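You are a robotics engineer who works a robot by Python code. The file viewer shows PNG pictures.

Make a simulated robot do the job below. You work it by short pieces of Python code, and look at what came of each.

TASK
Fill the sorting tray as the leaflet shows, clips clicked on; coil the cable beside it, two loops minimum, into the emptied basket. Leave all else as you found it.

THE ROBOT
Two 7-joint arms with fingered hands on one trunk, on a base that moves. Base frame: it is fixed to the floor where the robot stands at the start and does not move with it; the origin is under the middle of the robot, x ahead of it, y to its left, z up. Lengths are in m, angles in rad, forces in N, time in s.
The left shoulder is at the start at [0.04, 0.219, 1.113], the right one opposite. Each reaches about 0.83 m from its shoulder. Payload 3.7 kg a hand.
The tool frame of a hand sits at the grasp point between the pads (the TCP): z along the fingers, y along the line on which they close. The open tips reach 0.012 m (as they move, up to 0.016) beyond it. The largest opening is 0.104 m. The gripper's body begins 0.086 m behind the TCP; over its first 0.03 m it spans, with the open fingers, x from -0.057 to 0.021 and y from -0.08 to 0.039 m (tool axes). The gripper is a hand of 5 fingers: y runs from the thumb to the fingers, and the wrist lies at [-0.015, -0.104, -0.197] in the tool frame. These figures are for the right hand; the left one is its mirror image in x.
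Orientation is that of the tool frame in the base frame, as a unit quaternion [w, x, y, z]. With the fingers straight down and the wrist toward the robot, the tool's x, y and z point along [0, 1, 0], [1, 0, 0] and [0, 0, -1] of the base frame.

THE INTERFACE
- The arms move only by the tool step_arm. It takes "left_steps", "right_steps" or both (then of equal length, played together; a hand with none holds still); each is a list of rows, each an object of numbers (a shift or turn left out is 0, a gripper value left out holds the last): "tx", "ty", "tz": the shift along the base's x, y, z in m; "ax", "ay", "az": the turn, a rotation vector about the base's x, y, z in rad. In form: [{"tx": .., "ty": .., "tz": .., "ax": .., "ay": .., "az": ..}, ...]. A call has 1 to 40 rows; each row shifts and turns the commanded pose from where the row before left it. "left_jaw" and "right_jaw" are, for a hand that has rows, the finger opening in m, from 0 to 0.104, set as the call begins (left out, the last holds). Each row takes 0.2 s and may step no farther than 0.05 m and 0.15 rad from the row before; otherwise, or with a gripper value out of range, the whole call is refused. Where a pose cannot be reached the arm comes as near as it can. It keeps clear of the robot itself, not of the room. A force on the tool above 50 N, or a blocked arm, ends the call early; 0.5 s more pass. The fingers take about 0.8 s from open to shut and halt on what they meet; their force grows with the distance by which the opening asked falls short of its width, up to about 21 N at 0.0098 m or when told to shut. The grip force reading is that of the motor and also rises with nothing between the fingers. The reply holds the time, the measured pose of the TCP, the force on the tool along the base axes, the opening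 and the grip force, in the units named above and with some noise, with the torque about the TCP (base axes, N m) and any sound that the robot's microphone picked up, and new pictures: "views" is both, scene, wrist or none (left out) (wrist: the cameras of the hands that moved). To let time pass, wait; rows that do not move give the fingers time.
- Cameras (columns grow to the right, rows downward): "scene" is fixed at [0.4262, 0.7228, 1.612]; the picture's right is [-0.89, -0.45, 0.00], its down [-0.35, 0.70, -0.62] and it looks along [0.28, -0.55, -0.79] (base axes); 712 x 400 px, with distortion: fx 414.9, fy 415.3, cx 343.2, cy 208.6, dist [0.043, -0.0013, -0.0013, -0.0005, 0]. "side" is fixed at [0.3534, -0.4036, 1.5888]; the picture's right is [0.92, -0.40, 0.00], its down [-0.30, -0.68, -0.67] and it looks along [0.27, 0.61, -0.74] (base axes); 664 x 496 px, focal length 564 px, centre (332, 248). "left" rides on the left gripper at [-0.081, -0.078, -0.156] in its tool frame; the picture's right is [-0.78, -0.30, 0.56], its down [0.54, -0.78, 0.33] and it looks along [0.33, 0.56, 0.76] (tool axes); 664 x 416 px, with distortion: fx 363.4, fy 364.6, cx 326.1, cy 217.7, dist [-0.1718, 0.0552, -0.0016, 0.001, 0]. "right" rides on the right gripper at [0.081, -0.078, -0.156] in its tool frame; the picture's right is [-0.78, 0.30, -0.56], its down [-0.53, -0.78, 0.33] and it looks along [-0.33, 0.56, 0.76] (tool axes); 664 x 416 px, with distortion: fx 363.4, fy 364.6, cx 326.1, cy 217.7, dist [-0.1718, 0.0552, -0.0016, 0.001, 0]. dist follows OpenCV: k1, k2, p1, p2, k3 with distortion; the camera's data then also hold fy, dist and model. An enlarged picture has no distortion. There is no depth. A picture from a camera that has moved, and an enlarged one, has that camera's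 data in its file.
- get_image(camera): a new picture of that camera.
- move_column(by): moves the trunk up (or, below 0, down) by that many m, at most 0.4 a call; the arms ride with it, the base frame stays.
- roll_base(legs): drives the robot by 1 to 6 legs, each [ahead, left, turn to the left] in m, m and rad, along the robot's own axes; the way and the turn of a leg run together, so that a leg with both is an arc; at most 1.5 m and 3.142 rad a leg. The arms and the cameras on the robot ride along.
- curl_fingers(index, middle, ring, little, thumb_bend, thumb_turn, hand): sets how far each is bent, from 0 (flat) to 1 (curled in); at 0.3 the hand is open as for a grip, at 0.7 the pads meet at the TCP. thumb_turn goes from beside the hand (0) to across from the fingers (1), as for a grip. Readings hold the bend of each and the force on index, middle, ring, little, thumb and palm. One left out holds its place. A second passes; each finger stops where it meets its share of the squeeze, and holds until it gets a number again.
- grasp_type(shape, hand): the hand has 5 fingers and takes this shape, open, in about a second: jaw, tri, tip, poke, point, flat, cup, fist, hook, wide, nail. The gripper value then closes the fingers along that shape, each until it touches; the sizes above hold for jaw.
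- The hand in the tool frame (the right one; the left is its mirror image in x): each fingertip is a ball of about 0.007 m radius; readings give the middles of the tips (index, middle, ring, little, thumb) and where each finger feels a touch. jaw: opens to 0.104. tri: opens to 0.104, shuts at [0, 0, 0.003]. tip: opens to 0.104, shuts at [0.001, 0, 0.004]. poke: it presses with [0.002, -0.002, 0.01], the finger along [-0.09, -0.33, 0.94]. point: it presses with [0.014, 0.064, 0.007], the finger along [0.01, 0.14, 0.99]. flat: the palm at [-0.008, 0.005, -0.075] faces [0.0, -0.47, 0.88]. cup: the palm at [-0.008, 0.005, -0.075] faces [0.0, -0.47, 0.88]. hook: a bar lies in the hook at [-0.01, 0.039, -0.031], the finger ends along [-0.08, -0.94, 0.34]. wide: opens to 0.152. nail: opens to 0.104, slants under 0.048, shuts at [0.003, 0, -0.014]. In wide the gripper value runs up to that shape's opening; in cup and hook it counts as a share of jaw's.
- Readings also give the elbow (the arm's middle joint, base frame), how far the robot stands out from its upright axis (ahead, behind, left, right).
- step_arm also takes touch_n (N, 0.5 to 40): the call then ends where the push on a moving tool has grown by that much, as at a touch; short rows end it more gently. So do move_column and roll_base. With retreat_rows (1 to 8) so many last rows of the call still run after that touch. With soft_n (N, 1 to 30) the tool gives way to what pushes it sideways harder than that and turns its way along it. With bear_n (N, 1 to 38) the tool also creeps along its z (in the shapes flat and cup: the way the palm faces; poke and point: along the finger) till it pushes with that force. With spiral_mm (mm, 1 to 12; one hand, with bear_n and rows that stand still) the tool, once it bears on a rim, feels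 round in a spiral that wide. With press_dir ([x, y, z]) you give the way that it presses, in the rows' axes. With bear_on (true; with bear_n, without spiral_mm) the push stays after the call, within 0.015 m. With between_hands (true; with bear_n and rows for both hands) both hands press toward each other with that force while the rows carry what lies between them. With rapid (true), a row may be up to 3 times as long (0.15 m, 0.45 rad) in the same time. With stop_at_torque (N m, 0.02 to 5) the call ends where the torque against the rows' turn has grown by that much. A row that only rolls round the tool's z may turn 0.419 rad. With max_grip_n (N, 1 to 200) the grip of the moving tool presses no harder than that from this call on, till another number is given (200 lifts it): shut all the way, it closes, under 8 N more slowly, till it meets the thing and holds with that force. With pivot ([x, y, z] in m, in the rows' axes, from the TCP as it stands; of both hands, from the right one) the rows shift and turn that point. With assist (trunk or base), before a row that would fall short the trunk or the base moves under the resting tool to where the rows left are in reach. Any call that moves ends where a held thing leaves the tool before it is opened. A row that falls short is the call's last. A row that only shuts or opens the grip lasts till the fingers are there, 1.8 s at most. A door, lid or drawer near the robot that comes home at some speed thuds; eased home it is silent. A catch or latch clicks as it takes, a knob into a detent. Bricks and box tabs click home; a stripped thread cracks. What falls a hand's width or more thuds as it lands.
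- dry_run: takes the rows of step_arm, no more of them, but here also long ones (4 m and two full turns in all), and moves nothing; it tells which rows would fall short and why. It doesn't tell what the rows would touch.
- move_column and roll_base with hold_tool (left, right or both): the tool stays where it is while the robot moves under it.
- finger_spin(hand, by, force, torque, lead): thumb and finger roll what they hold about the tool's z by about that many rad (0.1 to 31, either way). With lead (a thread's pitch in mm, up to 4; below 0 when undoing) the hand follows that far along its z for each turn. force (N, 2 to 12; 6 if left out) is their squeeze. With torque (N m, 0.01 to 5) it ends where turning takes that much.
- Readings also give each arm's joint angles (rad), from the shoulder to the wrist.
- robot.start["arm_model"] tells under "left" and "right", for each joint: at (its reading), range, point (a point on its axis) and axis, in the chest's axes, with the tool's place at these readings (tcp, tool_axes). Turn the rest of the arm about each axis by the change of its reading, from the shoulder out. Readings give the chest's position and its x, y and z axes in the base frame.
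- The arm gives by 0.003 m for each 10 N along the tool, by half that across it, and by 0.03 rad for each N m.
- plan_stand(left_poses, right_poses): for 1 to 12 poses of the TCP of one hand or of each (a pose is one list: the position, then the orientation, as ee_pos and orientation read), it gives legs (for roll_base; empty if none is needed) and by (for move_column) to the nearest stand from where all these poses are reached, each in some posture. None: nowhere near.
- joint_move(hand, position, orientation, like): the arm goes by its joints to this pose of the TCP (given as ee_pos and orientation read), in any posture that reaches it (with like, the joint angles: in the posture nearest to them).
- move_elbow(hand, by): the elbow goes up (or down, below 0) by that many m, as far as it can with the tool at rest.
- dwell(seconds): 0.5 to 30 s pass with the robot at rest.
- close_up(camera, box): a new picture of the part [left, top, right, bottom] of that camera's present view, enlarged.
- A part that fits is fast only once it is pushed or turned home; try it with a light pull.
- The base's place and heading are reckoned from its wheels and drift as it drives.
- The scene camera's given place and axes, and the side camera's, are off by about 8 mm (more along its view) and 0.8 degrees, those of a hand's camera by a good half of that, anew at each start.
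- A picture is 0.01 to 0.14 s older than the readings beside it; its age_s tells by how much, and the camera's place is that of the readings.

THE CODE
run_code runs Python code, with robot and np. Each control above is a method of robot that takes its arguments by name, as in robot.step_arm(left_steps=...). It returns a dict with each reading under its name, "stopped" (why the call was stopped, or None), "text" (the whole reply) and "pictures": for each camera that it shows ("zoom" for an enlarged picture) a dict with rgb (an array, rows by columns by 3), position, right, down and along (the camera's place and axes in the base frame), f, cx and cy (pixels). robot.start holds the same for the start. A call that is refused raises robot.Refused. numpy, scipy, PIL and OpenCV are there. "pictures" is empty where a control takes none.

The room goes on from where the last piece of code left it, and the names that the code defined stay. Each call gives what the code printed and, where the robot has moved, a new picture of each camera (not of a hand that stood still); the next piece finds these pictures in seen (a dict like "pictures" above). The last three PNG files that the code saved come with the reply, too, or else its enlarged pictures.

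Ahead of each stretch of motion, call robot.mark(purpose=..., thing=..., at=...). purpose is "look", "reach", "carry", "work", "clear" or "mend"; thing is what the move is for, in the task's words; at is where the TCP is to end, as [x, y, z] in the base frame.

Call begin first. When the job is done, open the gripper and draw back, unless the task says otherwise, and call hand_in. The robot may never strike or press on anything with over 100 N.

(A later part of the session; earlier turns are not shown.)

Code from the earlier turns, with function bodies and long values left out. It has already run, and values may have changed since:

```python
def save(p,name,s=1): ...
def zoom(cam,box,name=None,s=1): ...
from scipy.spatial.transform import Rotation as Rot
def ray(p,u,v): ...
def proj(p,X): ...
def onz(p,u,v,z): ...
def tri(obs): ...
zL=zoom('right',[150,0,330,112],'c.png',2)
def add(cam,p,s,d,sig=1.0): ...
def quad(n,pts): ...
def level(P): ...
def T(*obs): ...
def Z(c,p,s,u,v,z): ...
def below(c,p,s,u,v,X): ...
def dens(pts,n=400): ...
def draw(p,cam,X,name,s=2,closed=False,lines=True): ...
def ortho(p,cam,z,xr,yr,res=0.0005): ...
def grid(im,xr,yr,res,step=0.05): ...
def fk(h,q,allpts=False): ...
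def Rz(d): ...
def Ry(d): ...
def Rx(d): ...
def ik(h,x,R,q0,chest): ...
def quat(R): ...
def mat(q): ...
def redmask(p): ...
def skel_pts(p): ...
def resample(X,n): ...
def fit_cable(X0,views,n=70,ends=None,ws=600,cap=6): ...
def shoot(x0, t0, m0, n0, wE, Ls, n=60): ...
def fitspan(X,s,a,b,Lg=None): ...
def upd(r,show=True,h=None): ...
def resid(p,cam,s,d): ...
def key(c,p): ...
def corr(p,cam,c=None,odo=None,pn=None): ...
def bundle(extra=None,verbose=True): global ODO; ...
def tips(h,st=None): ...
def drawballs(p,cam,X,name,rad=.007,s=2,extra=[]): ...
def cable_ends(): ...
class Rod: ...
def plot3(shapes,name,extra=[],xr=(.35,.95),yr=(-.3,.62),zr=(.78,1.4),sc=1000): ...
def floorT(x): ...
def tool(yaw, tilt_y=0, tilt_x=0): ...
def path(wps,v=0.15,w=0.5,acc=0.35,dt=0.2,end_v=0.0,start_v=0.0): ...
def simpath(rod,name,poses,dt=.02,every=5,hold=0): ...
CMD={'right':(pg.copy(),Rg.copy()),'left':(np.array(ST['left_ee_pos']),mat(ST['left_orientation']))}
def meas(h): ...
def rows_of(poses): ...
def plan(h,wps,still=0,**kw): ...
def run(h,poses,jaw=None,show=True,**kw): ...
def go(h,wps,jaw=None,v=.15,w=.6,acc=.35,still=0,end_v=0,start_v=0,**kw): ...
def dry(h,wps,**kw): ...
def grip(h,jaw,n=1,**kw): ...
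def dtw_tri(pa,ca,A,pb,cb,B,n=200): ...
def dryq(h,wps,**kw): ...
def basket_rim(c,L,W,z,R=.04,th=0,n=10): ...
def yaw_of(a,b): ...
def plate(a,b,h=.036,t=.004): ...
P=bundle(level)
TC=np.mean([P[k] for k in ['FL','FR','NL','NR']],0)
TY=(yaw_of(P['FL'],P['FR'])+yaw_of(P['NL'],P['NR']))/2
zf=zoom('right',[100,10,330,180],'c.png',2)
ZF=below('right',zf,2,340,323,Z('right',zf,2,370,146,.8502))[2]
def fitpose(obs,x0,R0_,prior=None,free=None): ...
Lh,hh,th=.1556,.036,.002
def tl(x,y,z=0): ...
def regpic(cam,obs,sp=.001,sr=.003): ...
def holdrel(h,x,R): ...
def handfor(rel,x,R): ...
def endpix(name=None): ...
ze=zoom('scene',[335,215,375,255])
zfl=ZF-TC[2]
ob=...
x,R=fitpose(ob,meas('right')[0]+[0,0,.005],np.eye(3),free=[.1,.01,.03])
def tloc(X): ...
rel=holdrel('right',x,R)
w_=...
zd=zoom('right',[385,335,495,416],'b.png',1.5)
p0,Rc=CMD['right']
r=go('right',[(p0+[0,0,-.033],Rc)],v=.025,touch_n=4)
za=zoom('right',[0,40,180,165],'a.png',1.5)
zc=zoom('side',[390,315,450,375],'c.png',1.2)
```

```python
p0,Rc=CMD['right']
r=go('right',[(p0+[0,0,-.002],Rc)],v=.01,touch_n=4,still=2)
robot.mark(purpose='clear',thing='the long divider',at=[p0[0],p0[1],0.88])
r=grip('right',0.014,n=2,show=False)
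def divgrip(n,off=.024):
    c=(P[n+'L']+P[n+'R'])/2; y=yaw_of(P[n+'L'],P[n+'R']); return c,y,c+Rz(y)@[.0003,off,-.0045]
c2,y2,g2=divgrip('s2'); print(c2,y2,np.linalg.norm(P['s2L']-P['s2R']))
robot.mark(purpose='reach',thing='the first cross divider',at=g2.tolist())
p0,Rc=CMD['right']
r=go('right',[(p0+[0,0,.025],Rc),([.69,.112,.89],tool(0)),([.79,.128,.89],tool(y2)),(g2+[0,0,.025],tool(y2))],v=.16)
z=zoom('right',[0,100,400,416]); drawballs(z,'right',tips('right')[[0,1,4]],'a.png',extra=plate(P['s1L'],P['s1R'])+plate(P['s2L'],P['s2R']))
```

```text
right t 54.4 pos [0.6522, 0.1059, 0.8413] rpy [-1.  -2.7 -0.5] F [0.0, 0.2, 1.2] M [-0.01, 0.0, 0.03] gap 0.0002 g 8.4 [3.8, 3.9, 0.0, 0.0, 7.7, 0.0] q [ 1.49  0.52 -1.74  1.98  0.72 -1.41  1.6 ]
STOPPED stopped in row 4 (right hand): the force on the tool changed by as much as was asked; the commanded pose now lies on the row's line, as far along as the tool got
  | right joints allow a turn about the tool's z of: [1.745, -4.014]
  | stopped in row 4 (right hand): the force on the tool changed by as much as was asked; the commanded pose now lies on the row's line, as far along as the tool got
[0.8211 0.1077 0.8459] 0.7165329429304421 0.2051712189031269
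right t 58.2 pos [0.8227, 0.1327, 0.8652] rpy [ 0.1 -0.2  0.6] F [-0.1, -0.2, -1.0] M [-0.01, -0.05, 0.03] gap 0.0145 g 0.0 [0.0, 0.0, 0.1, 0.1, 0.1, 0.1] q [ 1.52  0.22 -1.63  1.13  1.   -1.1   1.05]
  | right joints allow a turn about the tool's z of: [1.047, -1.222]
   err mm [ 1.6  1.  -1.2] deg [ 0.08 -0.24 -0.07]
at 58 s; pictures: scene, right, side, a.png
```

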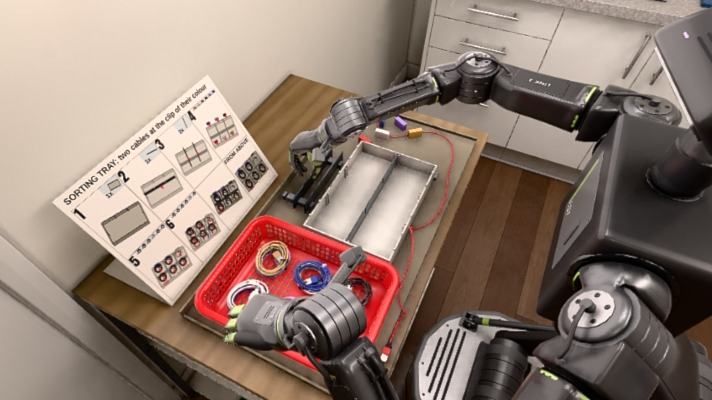

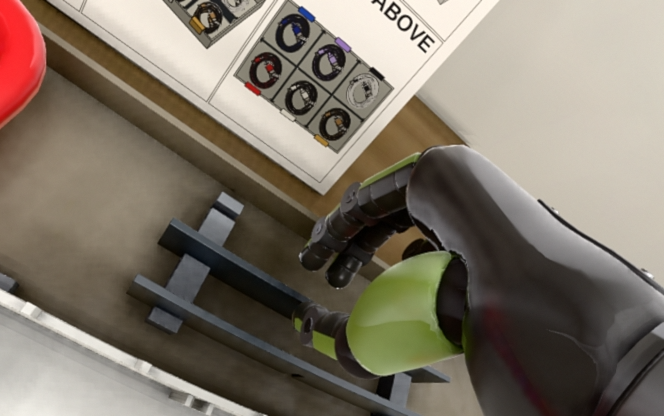

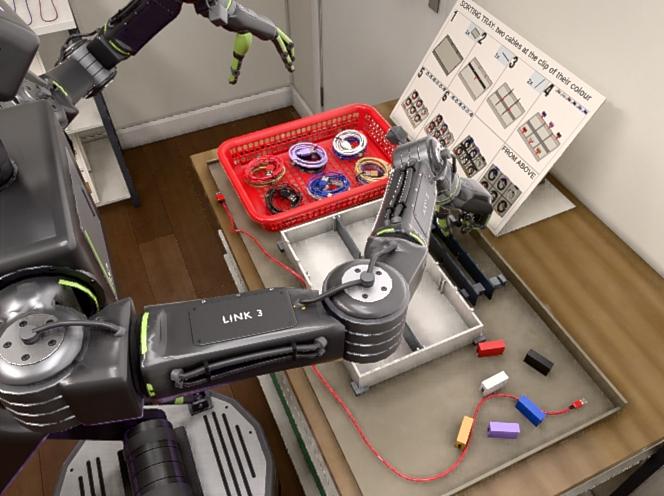

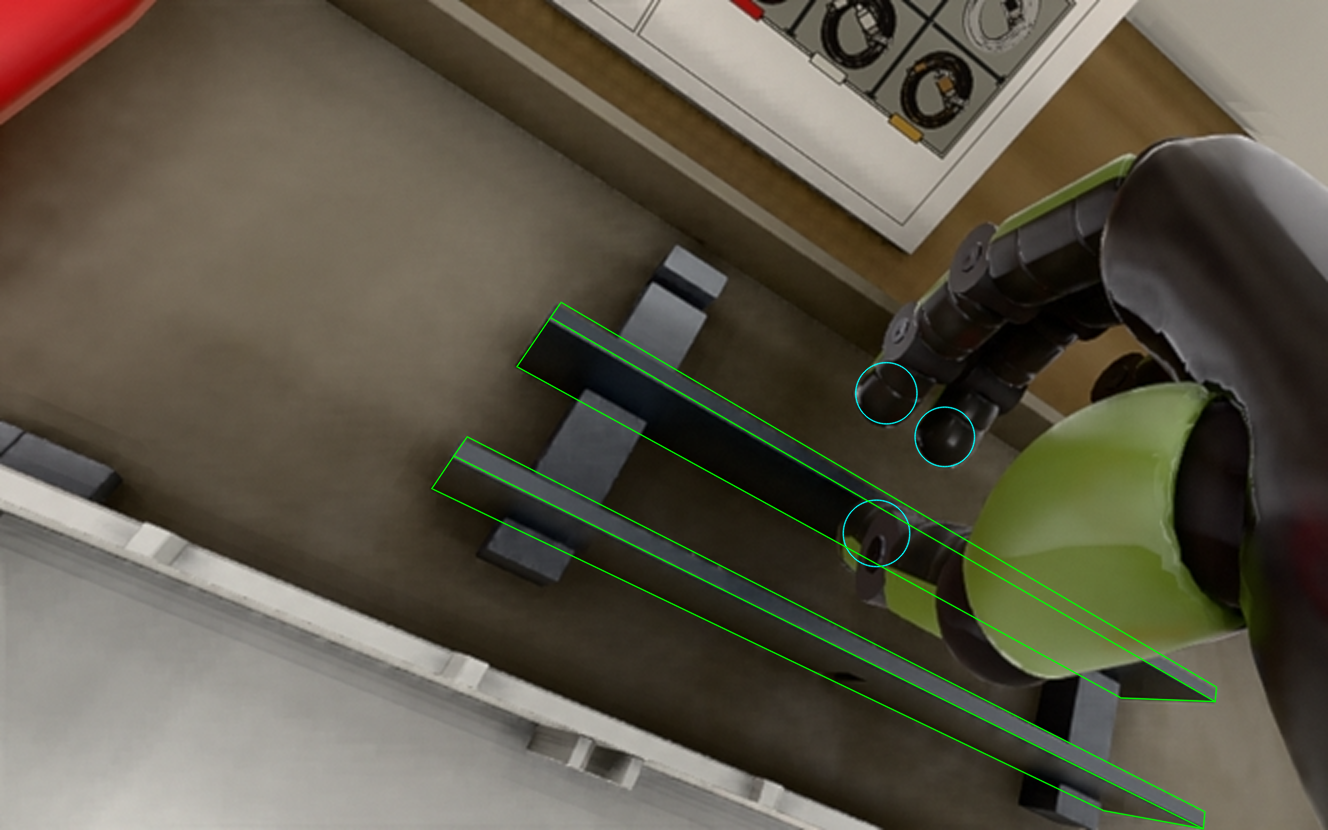

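```python
def sync(h,k=.7):
    p,R=CMD[h]; pm,Rm=meas(h); CMD[h]=(p+k*(pm-p),Rot.from_rotvec(k*.5*Rot.from_matrix(Rm@R.T).as_rotvec()).as_matrix()@R)
sync('right')
r=go('right',[(g2,tool(y2))],v=.05,still=1)
r=grip('right',0.0,n=3,max_grip_n=8); print(r['right_fingertips'])
YS=.0526
def crossgoal(sgn,dz): return tl(0,sgn*YS,dz),Rz(TY+90)
if not r['stopped'] and r['right_grasp_force']>4:
    pm,Rm=meas('right'); rel=dict(t=Rm.T@(c2-pm),R=Rm.T@Rz(y2))
    hp=handfor(rel,*crossgoal(1,hh+.007))
    robot.mark(purpose='carry',thing='the first cross divider',at=(hp[0]-[0,0,.046]).tolist())
    p0,Rc=CMD['right']
    w_=[(p0+[0,0,.03],Rc),(p0+[-.012,0,.062],Rc),([.73,.145,.915],tool(40)),(hp[0]+[.006,0,.014],hp[1]),hp]
    d=dryq('right',w_); print(d)
    r=go('right',w_,v=.14,w=.7,still=2); print(r['right_fingertips'])
```

```text
right t 59.3 pos [0.8203, 0.1327, 0.8406] rpy [ 0.1 -0.2  0.6] F [0.2, -1.0, 0.1] M [-0.01, 0.02, 0.01] gap 0.0145 g 0.2 [0.0, 0.0, 0.1, 0.0, 0.0, 0.0] q [ 1.47  0.22 -1.64  1.12  0.96 -1.07  1.08]
  | right joints allow a turn about the tool's z of: [0.873, -1.222]
   err mm [-0.8  1.  -0.8] deg [ 0.08 -0.24 -0.07]
right t 60.8 pos [0.8203, 0.1328, 0.8407] rpy [ 0.1 -0.2  0.6] F [0.0, -0.7, -0.3] M [0.04, -0.04, 0.02] gap 0.0016 g 7.7 [3.5, 3.6, 0.0, 0.0, 6.9, 0.1] q [ 1.47  0.22 -1.64  1.12  0.96 -1.07  1.08]
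  | right joints allow a turn about the tool's z of: [0.873, -1.222]
   err mm [-0.8  1.1 -0.7] deg [ 0.08 -0.24 -0.07]
[[0.0095, 0.007, 0.004], [-0.0091, 0.0067, 0.004], [-0.0249, -0.0068, -0.0601], [-0.0362, -0.0071, -0.0657], [0.0001, -0.0083, 0.0025]]
every row is in reach
right t 64.8 pos [0.624, 0.1583, 0.8887] rpy [ 0.3 -0.2 90. ] F [0.0, -0.3, 0.0] M [0.0, 0.02, -0.01] gap 0.0017 g 7.9 [3.6, 3.4, 0.0, 0.0, 7.0, 0.1] q [ 1.41  0.55 -1.43  1.64  1.77 -1.07 -0.56]
  | right joints allow a turn about the tool's z of: [3.316, -2.443]
   err mm [-1.7  0.8  0.7] deg [-0.02  0.26 -0.5 ]
[[0.0095, 0.007, 0.004], [-0.0091, 0.0067, 0.004], [-0.0249, -0.0051, -0.0653], [-0.0366, -0.0063, -0.0699], [0.0001, -0.0083, 0.0025]]
at 65 s; pictures: scene, right, side
```

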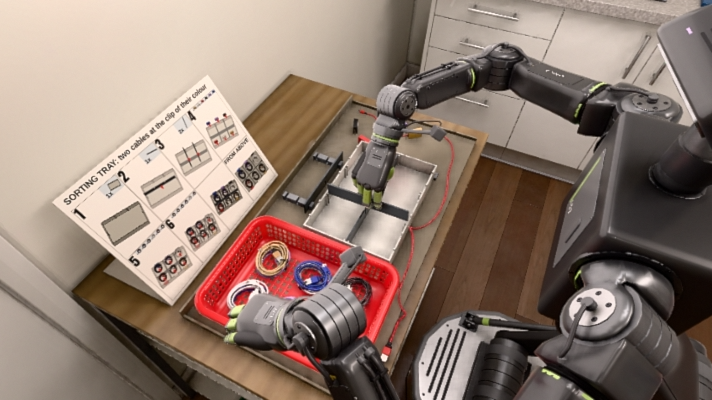

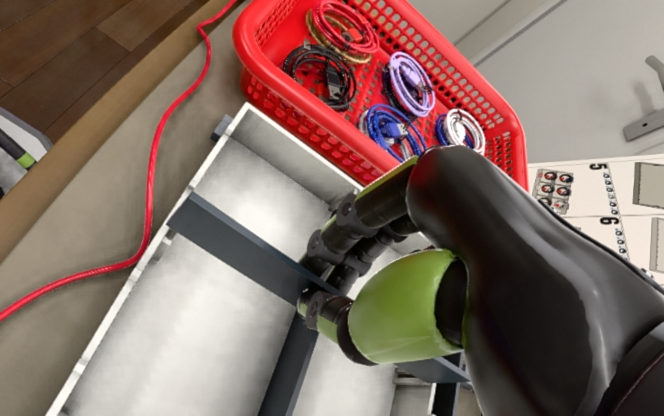

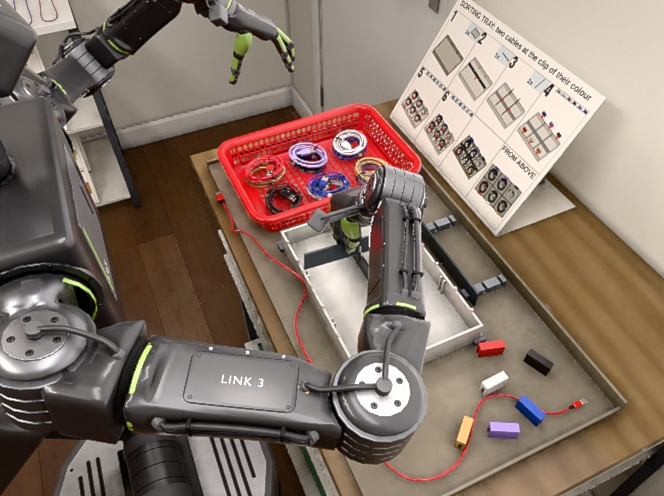

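```python
za=zoom('right',[130,90,300,260],'a.png',2); zd=zoom('right',[380,340,490,416],'b.png',2); ze=zoom('scene',[320,175,420,235],'c.png',2); zc=zoom('side',[290,235,350,285])
```

```text
at 65 s; pictures: a.png, b.png, c.png
```

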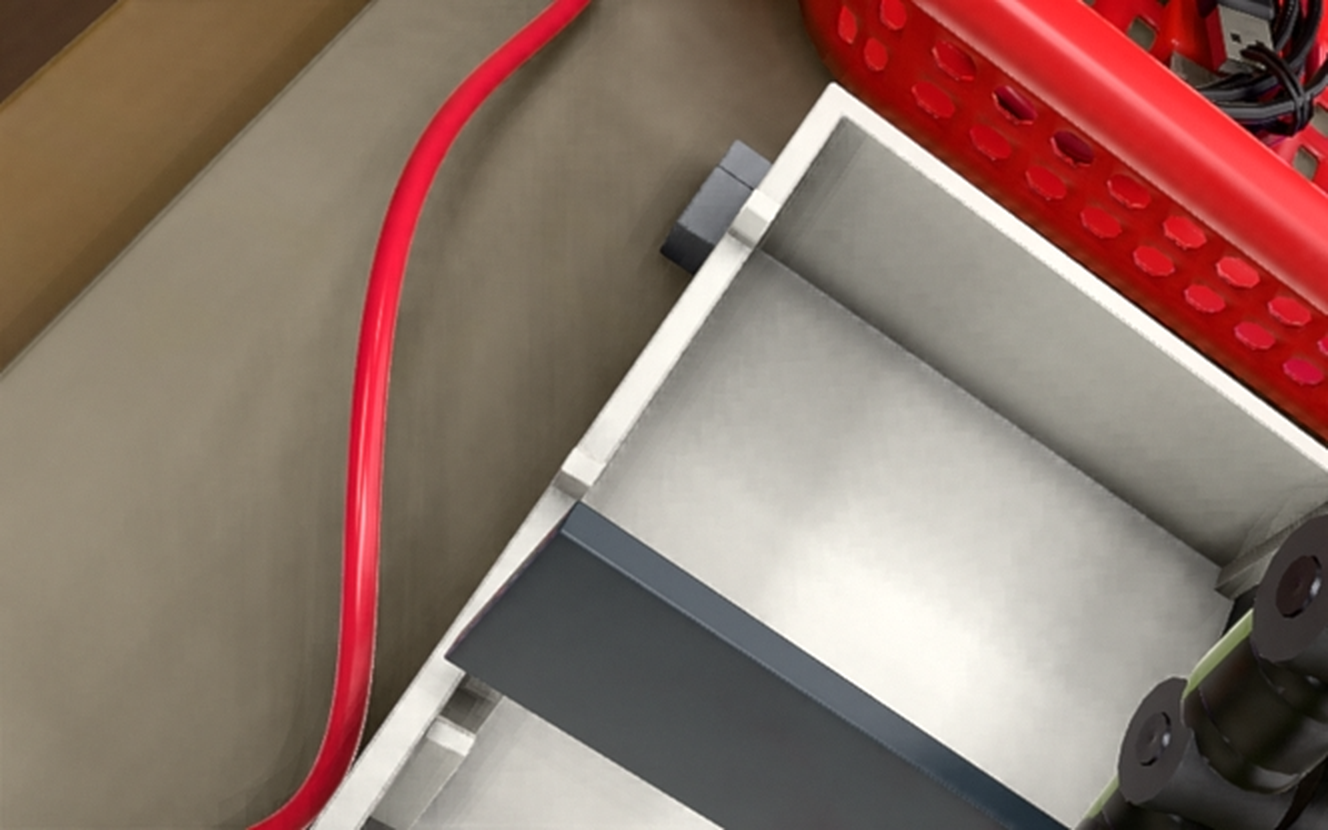

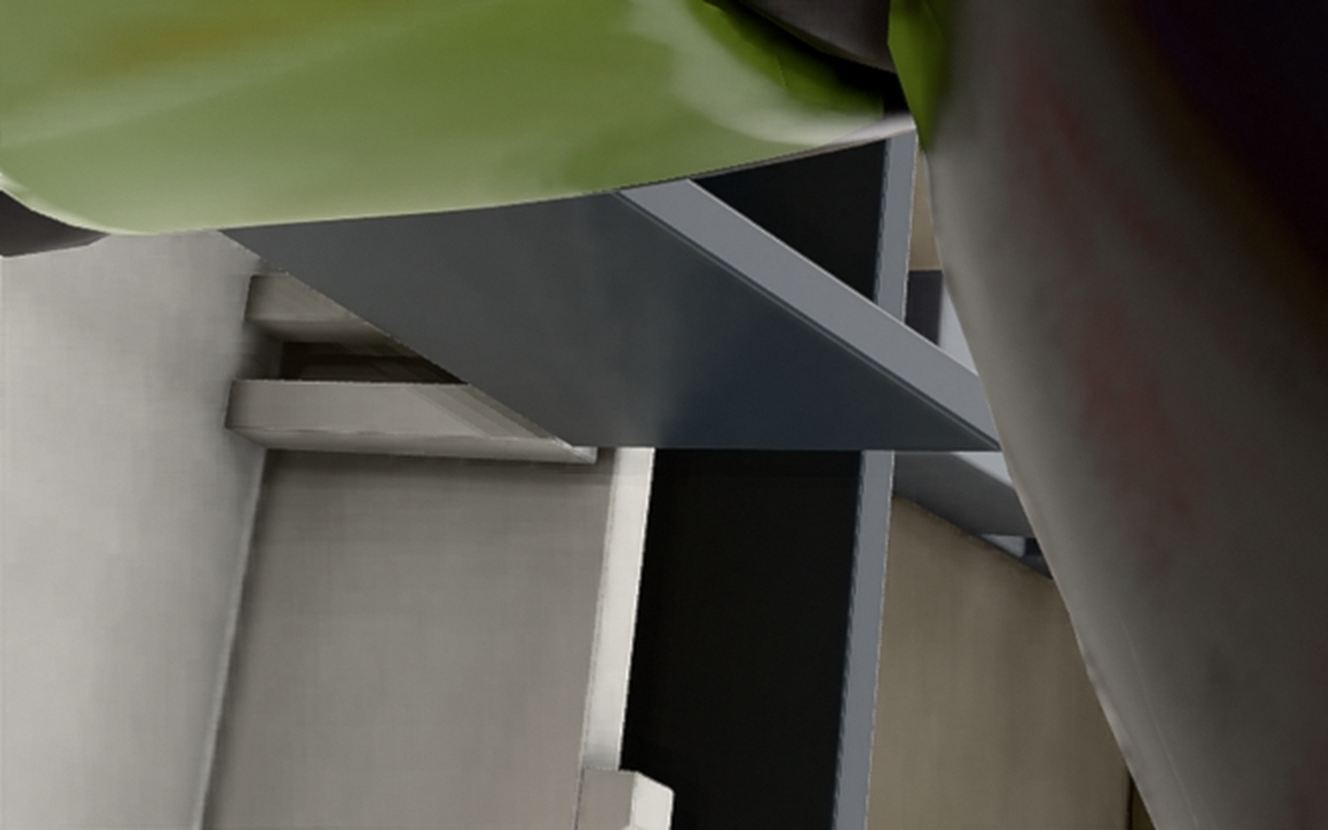

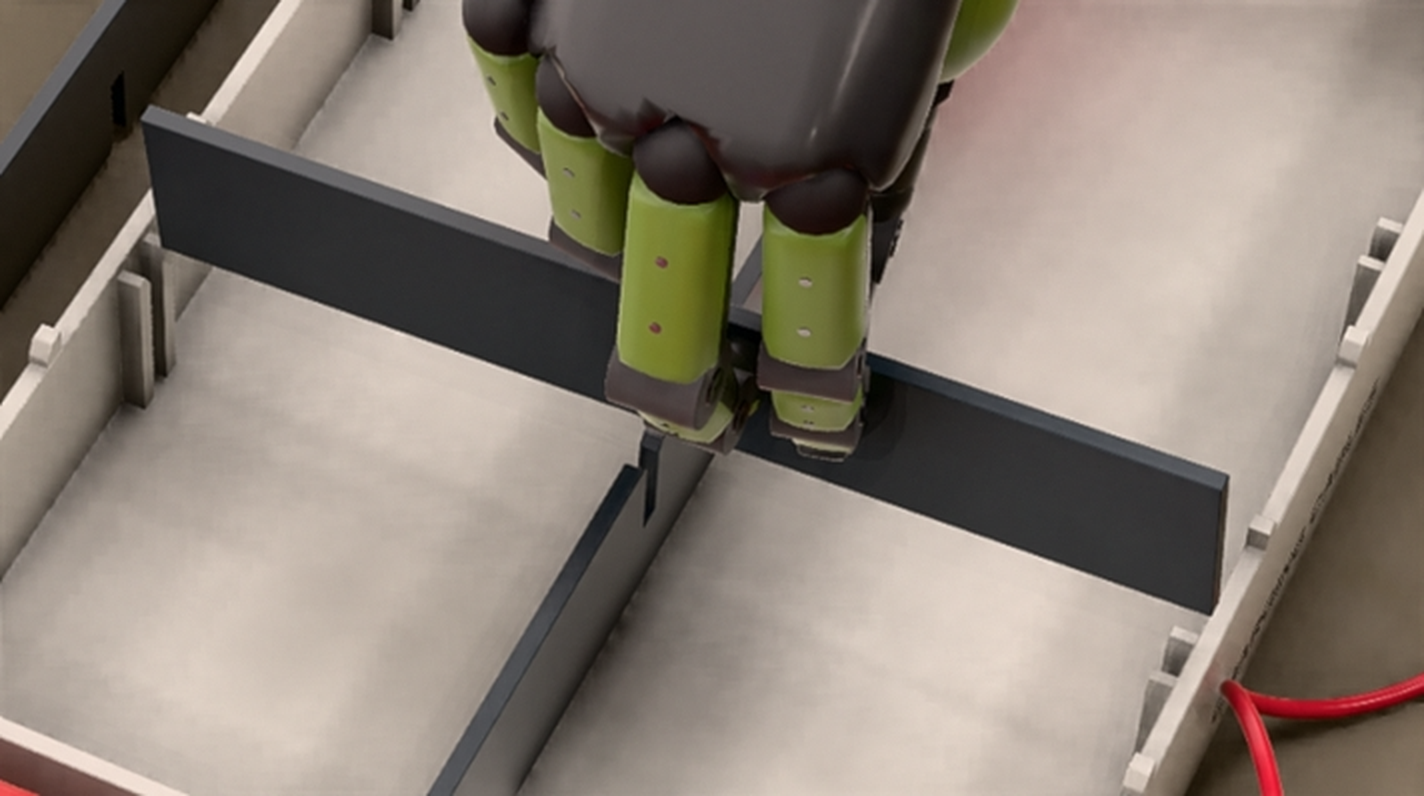

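```python
print('slot far-left',tloc(Z('right',zf,2,884.5,732,ZF)),'far-right',tloc(Z('right',zL,2,416,507,ZF)), 'tops',tloc(Z('scene',ze,2,148,261,TC[2]-.0015)),tloc(Z('scene',ze,2,1172,658,TC[2]-.0015)),tloc(Z('scene',ze,2,1381,243,TC[2]-.0015)),'notch',tloc(Z('scene',ze,2,643,449,ZF+.0355)))
for k in ['f1','f2','f3','f4','f5','f6','n1','n2','n3','n4']: print(k,np.round(tloc(P[k]),1),end=' ')
print()
regpic('right',[(za,2,P['NL'],(833,82)),(zd,2,tl(.098,YS,zfl),(240,348))],sp=.0006,sr=.002)
Lc=.1026
ob=[('right',za,2,(th,Lc,0),(579,501)),('right',za,2,(-th,Lc,0),(562,528)),('right',za,2,(-th,Lc,-hh),(446,658)),('right',zd,2,(-th,-Lc,-hh),(571,446)),('right',zd,2,(-th,-Lc,0),(1005,450)),
('scene',ze,2,(th,-Lc,0),(142,120)),('scene',ze,2,(-th,-Lc,0),(150,105)),('scene',ze,2,(th,-Lc,-hh),(163,247)),('scene',ze,2,(th,Lc,0),(1223,491)),('scene',ze,2,(-th,Lc,0),(1230,476)),('scene',ze,2,(th,Lc,-hh),(1212,615))]
x,R=fitpose(ob,meas('right')[0]+[.025,0,.005],Rz(90),free=[.1,.01,.03])
print(x,Rot.from_matrix(R).as_euler('xyz',degrees=True),meas('right')[0],CMD['right'][0])
print('bottom ends',tloc(x+R@[0,Lc,-hh]),tloc(x+R@[0,-Lc,-hh]))
print('wall inner',tloc(Z('right',za,2,640,420,TC[2])),tloc(Z('right',zd,2,605,550,TC[2])))
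```

```text
slot far-left [ 99.1076  52.3617 -37.2468] far-right [ 99.7536 -52.7175 -37.2468] tops [100.6092  53.4864  -1.5   ] [-101.4746   53.6077   -1.5   ] [-101.5009  -52.9339   -1.5   ] notch [ 0.5346 52.5498 -1.7468]
f1 [105.8 130.    4.9] f2 [105.6  82.3   5.1] f3 [105.7  24.5   4.9] f4 [105.9 -23.1   4.8] f5 [105.9 -81.2   4.9] f6 [ 106.  -128.6    4.2] n1 [-106.   129.4    5.2] n2 [-105.9   81.5    4.9] n3 [-105.8   23.5    5.2] n4 [-105.9  -23.6    6. ] 
pn [-0.  -1.1 -1.4 -1.   1.6 -1.8] res [ 0.2  0.8 -0.7  0.2]
res [ 0.  -0.2 -1.1 -0.1 -1.1 -0.6  0.2  0.1  0.6  0.4  0.3  0.6  0.7  1.6  0.2  0.4 -1.8 -0.6 -1.5 -0.4 -0.9 -0. ] scale [-0.1553  0.005  -0.0107]
[0.6498 0.1567 0.8917] [ 3.9334  2.6538 89.8887] [0.624  0.1583 0.8887] [0.6257 0.1575 0.888 ]
bottom ends [-105.8342   50.9944   12.5877] [98.8601 47.9017 -1.4735]
wall inner [-103.4929   93.9974    0.    ] [102.999   40.1521   0.    ]
at 65 s; pictures: none, as the robot has not moved
```

```python
rel=holdrel('right',x,R)
def byend(Xend,pitch,loc):
    Rr=Rz(TY+90)@Rx(pitch); return Xend-Rr@np.array(loc),Rr
far=(0,-Lc,-hh)
w_=[handfor(rel,*byend(tl(.1005,.0505,.002),2.0,far)),handfor(rel,*byend(tl(.102,YS,.0015),1.5,far)),handfor(rel,*byend(tl(.1023,YS,-.004),1.3,far)),handfor(rel,*byend(tl(.1028,YS,-.008),0.2,far))]
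r=go('right',w_,v=.014,w=.08,still=1)
za=zoom('right',[130,130,250,260],'a.png',1.5); zd=zoom('right',[380,340,490,416],'b.png',1.5); ze=zoom('scene',[320,175,420,235],'c.png',2)
```

```text
right t 67.1 pos [0.6263, 0.1602, 0.8737] rpy [-3.6 -2.8 91.2] F [-2.7, -0.1, -0.1] M [-0.03, 0.01, 0.04] gap 0.0007 g 8.1 [3.3, 3.4, 0.0, 0.1, 6.8, 0.0] q [ 1.36  0.57 -1.42  1.68  1.72 -0.99 -0.61]
  | right joints allow a turn about the tool's z of: [3.142, -2.618]
   err mm [-1.   1.3  0.3] deg [-0.02  0.1  -0.13]
at 67 s; pictures: scene, right, side, a.png, b.png, c.png
```

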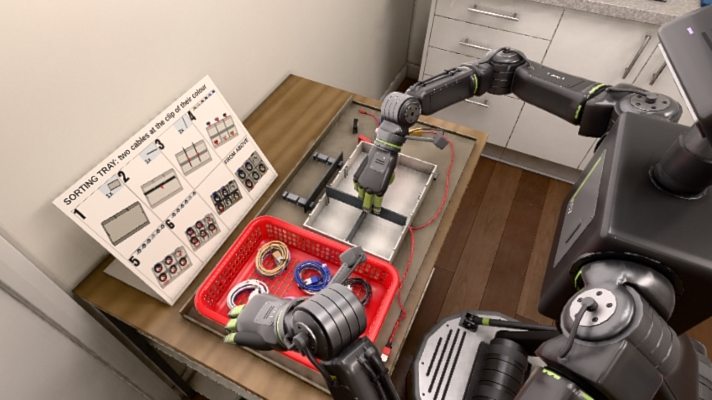

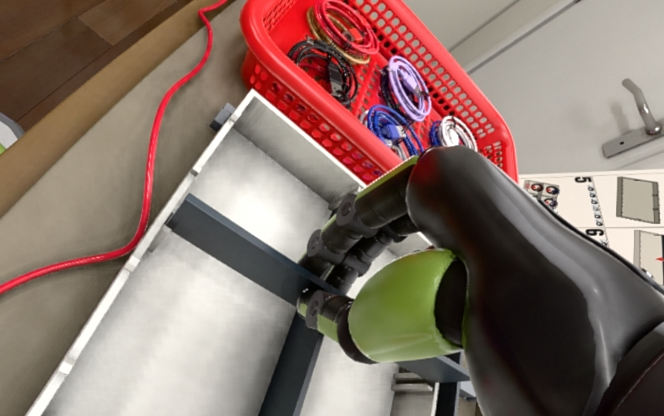

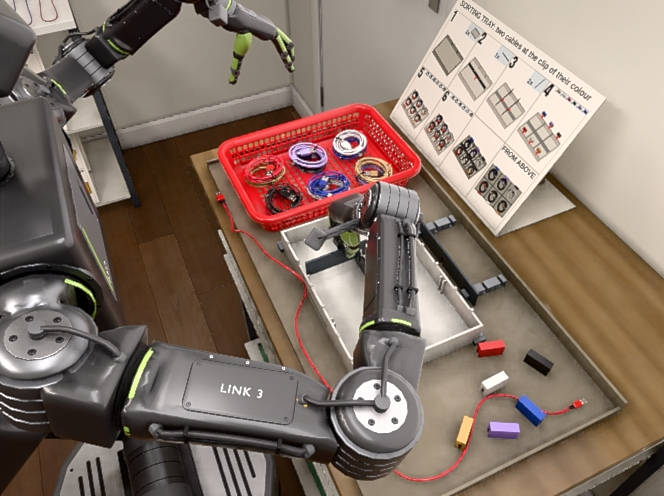

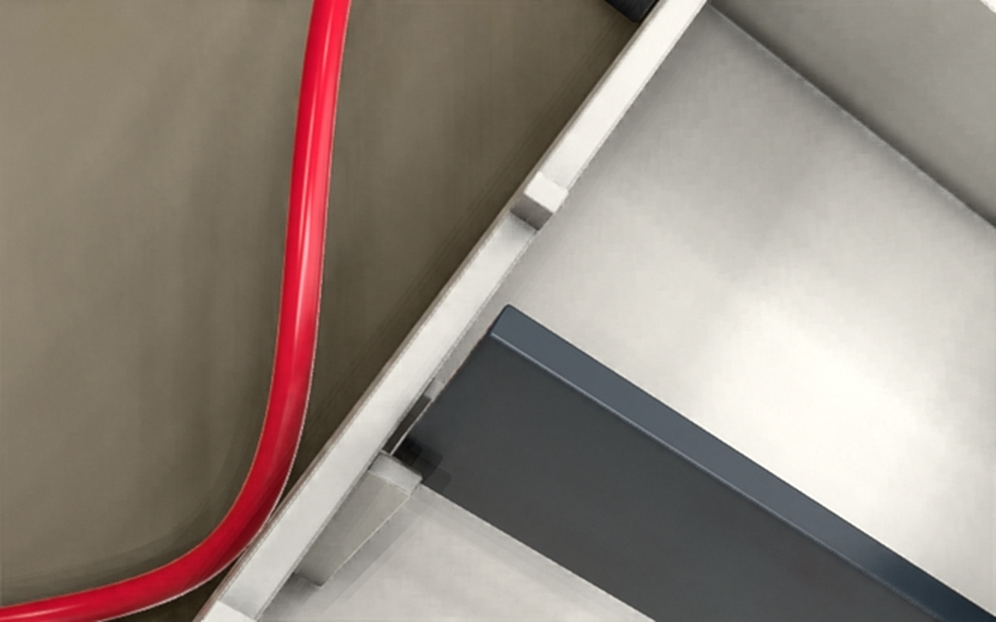

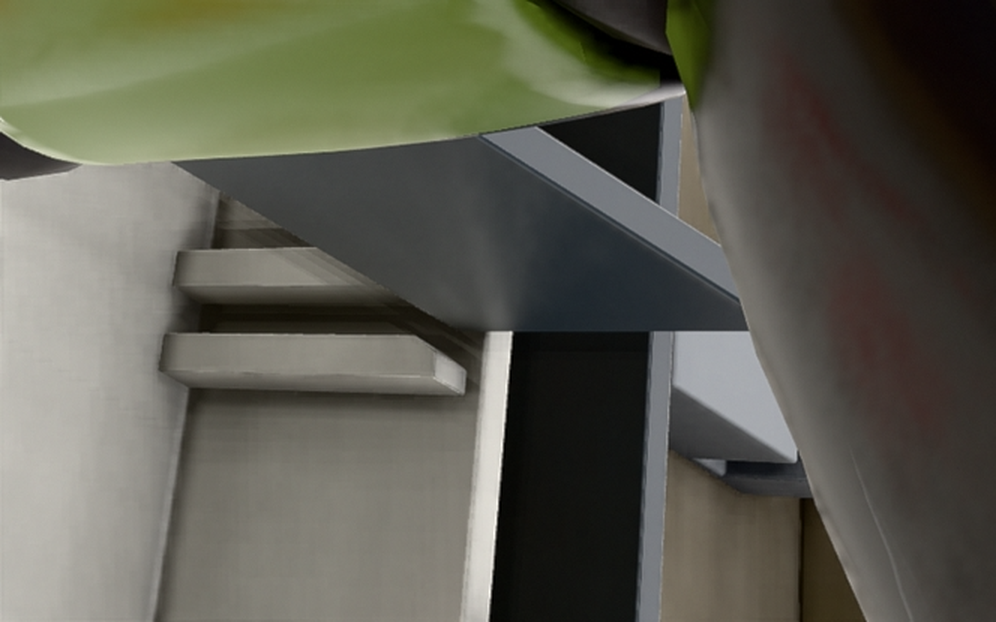

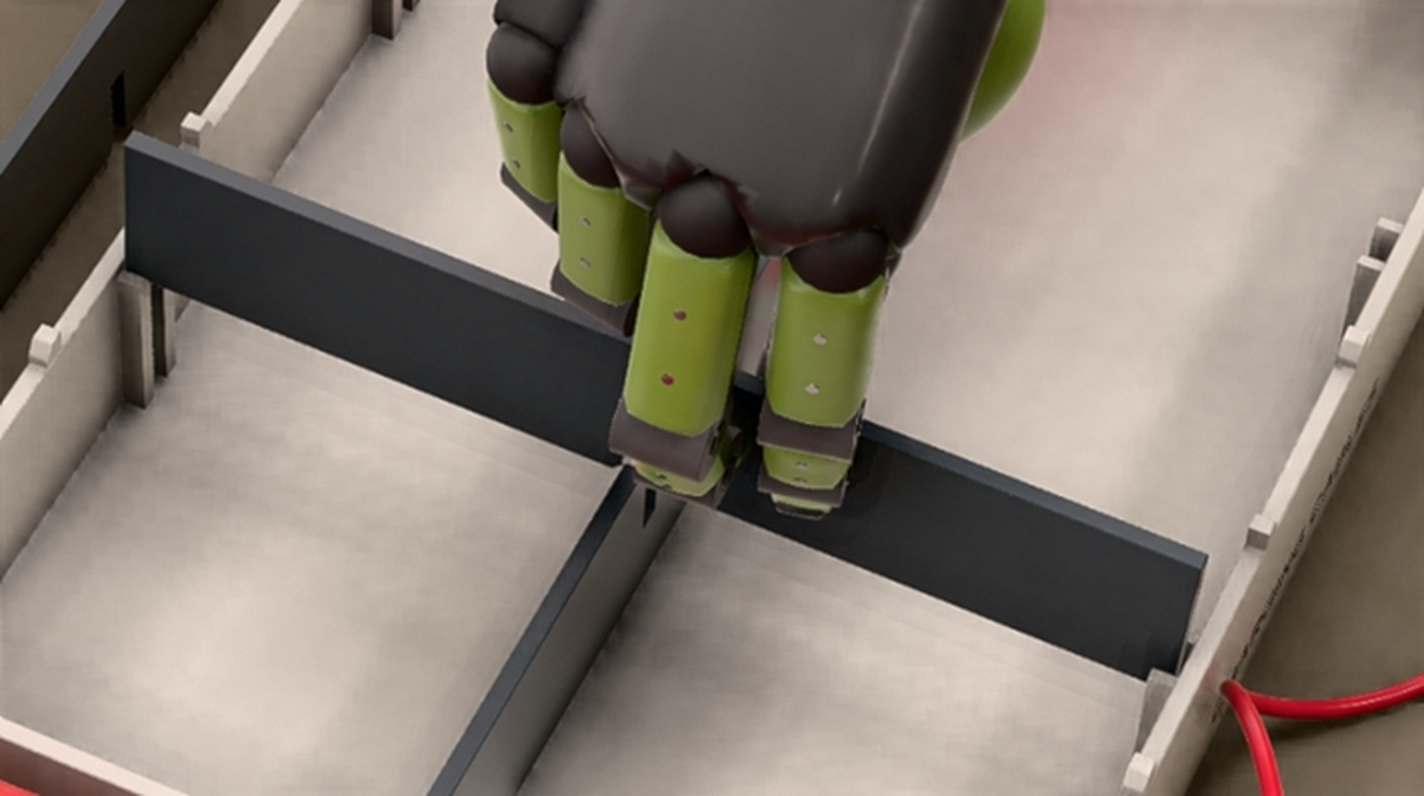

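```python
regpic('right',[(zd,1.5,tl(.099,YS,zfl),(168,309)),(za,1.5,tl(-.1055,.0815,.005),(545,190))],sp=.0006,sr=.002)
ob=[('right',za,1.5,(th,Lc,0),(508,304)),('right',za,1.5,(-th,Lc,0),(490,331)),('right',zd,1.5,(-th,-Lc,-hh),(457,331)),
('scene',ze,2,(th,-Lc,0),(125,145)),('scene',ze,2,(-th,-Lc,0),(134,130)),('scene',ze,2,(th,-Lc,-hh),(125,271)),('scene',ze,2,(th,Lc,0),(1200,569)),('scene',ze,2,(-th,Lc,0),(1208,555))]
x,R=fitpose(ob,meas('right')[0]+[.025,0,.005],Rz(90),free=[.1,.003,.01])
print(x,Rot.from_matrix(R).as_euler('xyz',degrees=True),meas('right')[0],CMD['right'][0])
print('bottom ends',tloc(x+R@[0,Lc,-hh]),tloc(x+R@[0,-Lc,-hh]))
```

```text
pn [-0.2 -1.4 -0.2 -1.1  0.4 -2.4] res [-0.2  0.6 -0.2 -0.2]
res [ 0.  -0.6 -1.1  0.1  0.1 -0.1 -0.  -0.3  0.   0.5  0.6 -0.1 -1.5 -0.4 -1.9 -0.8] scale [-0.1162  0.0025  0.0018]
[0.6508 0.1594 0.8799] [-1.7239  0.4631 91.017 ] [0.6263 0.1602 0.8737] [0.6273 0.1589 0.8734]
bottom ends [-101.4939   52.6795   -9.3813] [103.6067  54.3226  -3.2086]
at 67 s; pictures: none, as the robot has not moved
```

```python
robot.mark(purpose='work',thing='the first cross divider',at=[0.627,0.158,0.841])
p0,Rc=CMD['right']; R1=Ry(2.2)@Rz(-.4)@Rc
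r=go('right',[(p0+[-.0009,-.0011,-.002],Ry(1.2)@Rz(-.4)@Rc),(p0+[-.0009,-.0011,-.009],R1),(p0+[-.0009,-.0011,-.037],R1)],v=.025,w=.1,touch_n=3.5)
ze=zoom('scene',[320,175,420,235],'c.png',2)
```

```text
right t 69.5 pos [0.6264, 0.1602, 0.8422] rpy [-1.4 -3.2 90.5] F [-0.4, -0.2, 0.9] M [-0.02, 0.0, -0.04] gap 0.0007 g 8.4 [3.3, 3.8, 0.1, 0.0, 7.2, 0.0] q [ 1.33  0.56 -1.46  1.64  1.74 -0.95 -0.65]
STOPPED stopped in row 9 (right hand): the force on the tool changed by as much as was asked; the commanded pose now lies on the row's line, as far along as the tool got
  | right joints allow a turn about the tool's z of: [3.316, -2.443]
  | stopped in row 9 (right hand): the force on the tool changed by as much as was asked; the commanded pose now lies on the row's line, as far along as the tool got
at 70 s; pictures: scene, right, side, c.png
```

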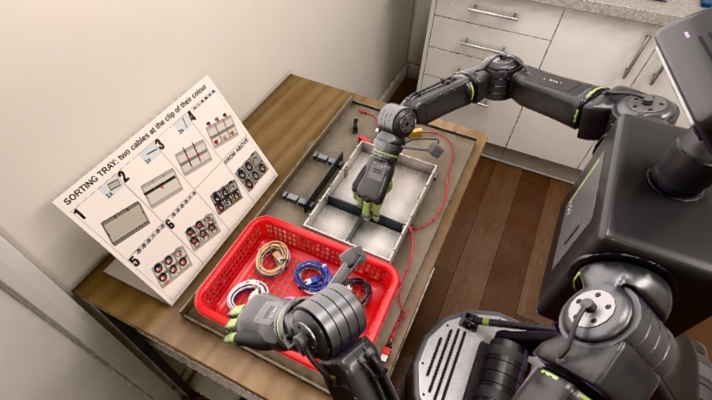

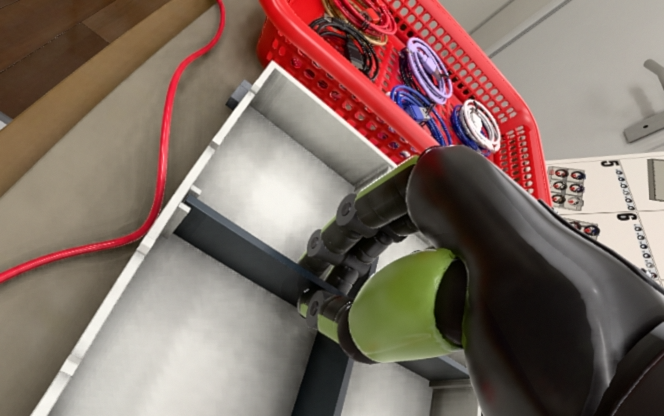

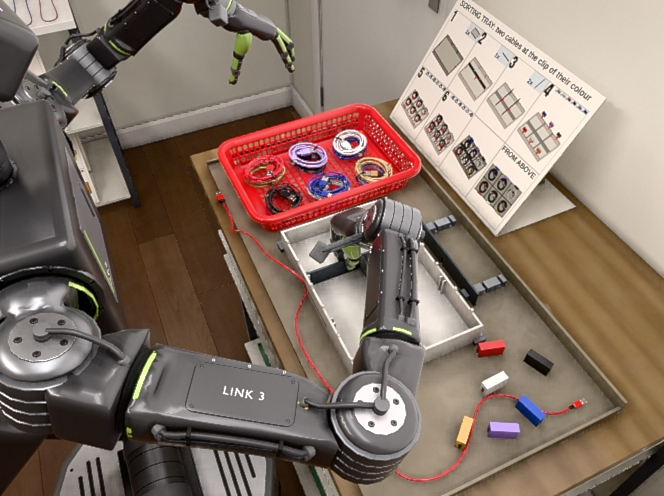

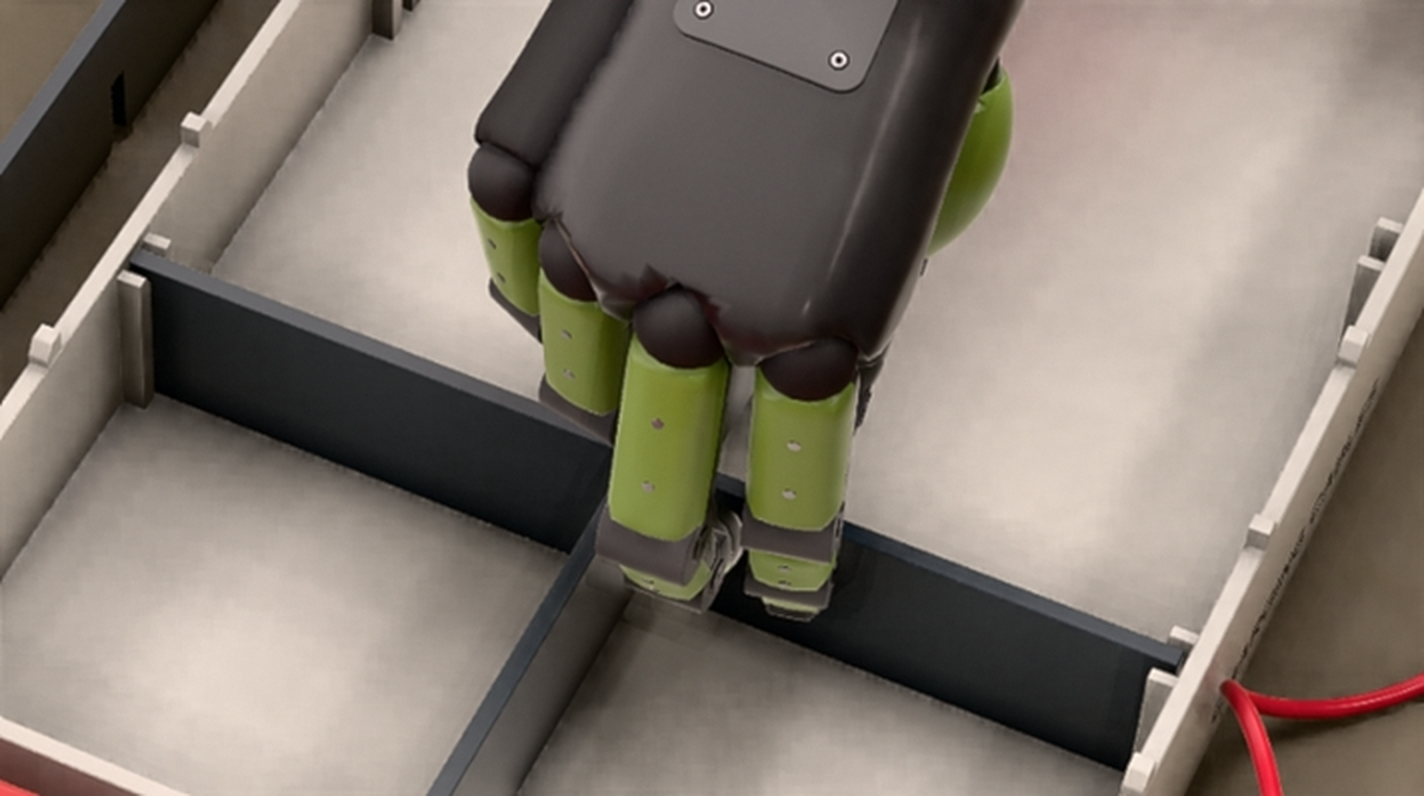

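```python
p0,Rc=CMD['right']
robot.mark(purpose='clear',thing='the first cross divider',at=[p0[0],p0[1],0.87])
r=grip('right',0.014,n=2,show=False)
c1,y1,g1=divgrip('s1',.0215); print(c1,y1)
robot.mark(purpose='reach',thing='the second cross divider',at=g1.tolist())
r=go('right',[(p0+[0,0,.025],Rc),([.65,.155,.89],tool(75)),([.76,.135,.895],tool(8)),(g1+[0,0,.025],tool(y1))],v=.16,w=.8)
z=zoom('right',[0,100,400,416]); drawballs(z,'right',tips('right')[[0,1,4]],'a.png',extra=plate(P['s1L'],P['s1R']))
```

```text
[0.7891 0.1073 0.846 ] 0.6933287244100654
Traceback (most recent call last):
  File "code66", line 7, in <module>
    r=go('right',[(p0+[0,0,.025],Rc),([.65,.155,.89],tool(75)),([.76,.135,.895],tool(8)),(g1+[0,0,.025],tool(y1))],v=.16,w=.8)
  File "code28", line 26, in go
    def go(h,wps,jaw=None,v=.15,w=.6,acc=.35,still=0,end_v=0,start_v=0,**kw): return run(h,plan(h,wps,still=still,v=v,w=w,acc=acc,end_v=end_v,start_v=start_v),jaw,**kw)
                                                                                     ~~~^^^^^^^^^^^^^^^^^^^^^^^^^^^^^^^^^^^^^^^^^^^^^^^^^^^^^^^^^^^^^^^^^^^^^^^^^^^^^^^^
  File "code28", line 17, in run
    r=upd(robot.step_arm(**a,**kw),show=show and k+40>=len(rows),h=h)
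          ~~~~~~~~~~~~~~^^^^^^^^^^
Refused: row 4 steps farther than a row can; nothing moved
at 71 s; pictures: scene, right, side
```

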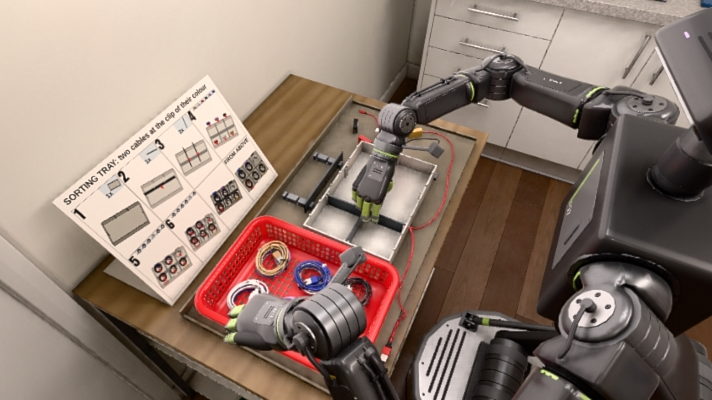

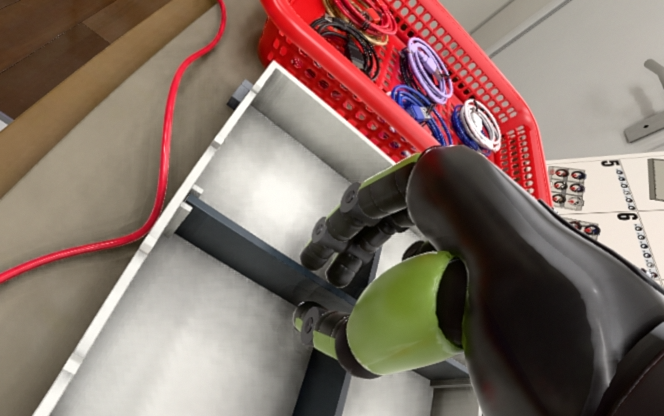

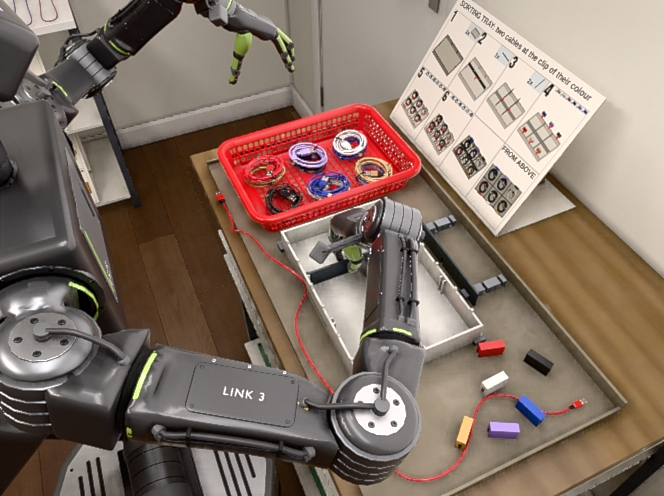

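```python
r=go('right',[(p0+[0,0,.025],Rc),([.65,.155,.89],tool(75)),([.76,.135,.895],tool(8)),(g1+[0,0,.025],tool(y1))],v=.16,w=.7)
z=zoom('right',[0,100,400,416]); drawballs(z,'right',tips('right')[[0,1,4]],'a.png',extra=plate(P['s1L'],P['s1R']))
ze=zoom('scene',[300,140,440,260],'c.png',2)
```

```text
right t 74.5 pos [0.7895, 0.1267, 0.8669] rpy [-0.2  0.2  1. ] F [0.7, 0.3, 0.0] M [-0.01, -0.03, 0.03] gap 0.0143 g 0.0 [0.1, 0.0, 0.0, 0.0, 0.0, 0.0] q [ 1.51  0.31 -1.61  1.32  0.95 -1.18  1.14]
  | right joints allow a turn about the tool's z of: [1.222, -1.571]
   err mm [ 0.4 -2.1  0.4] deg [-0.16  0.16  0.28]
at 74 s; pictures: scene, right, side, a.png, c.png
```

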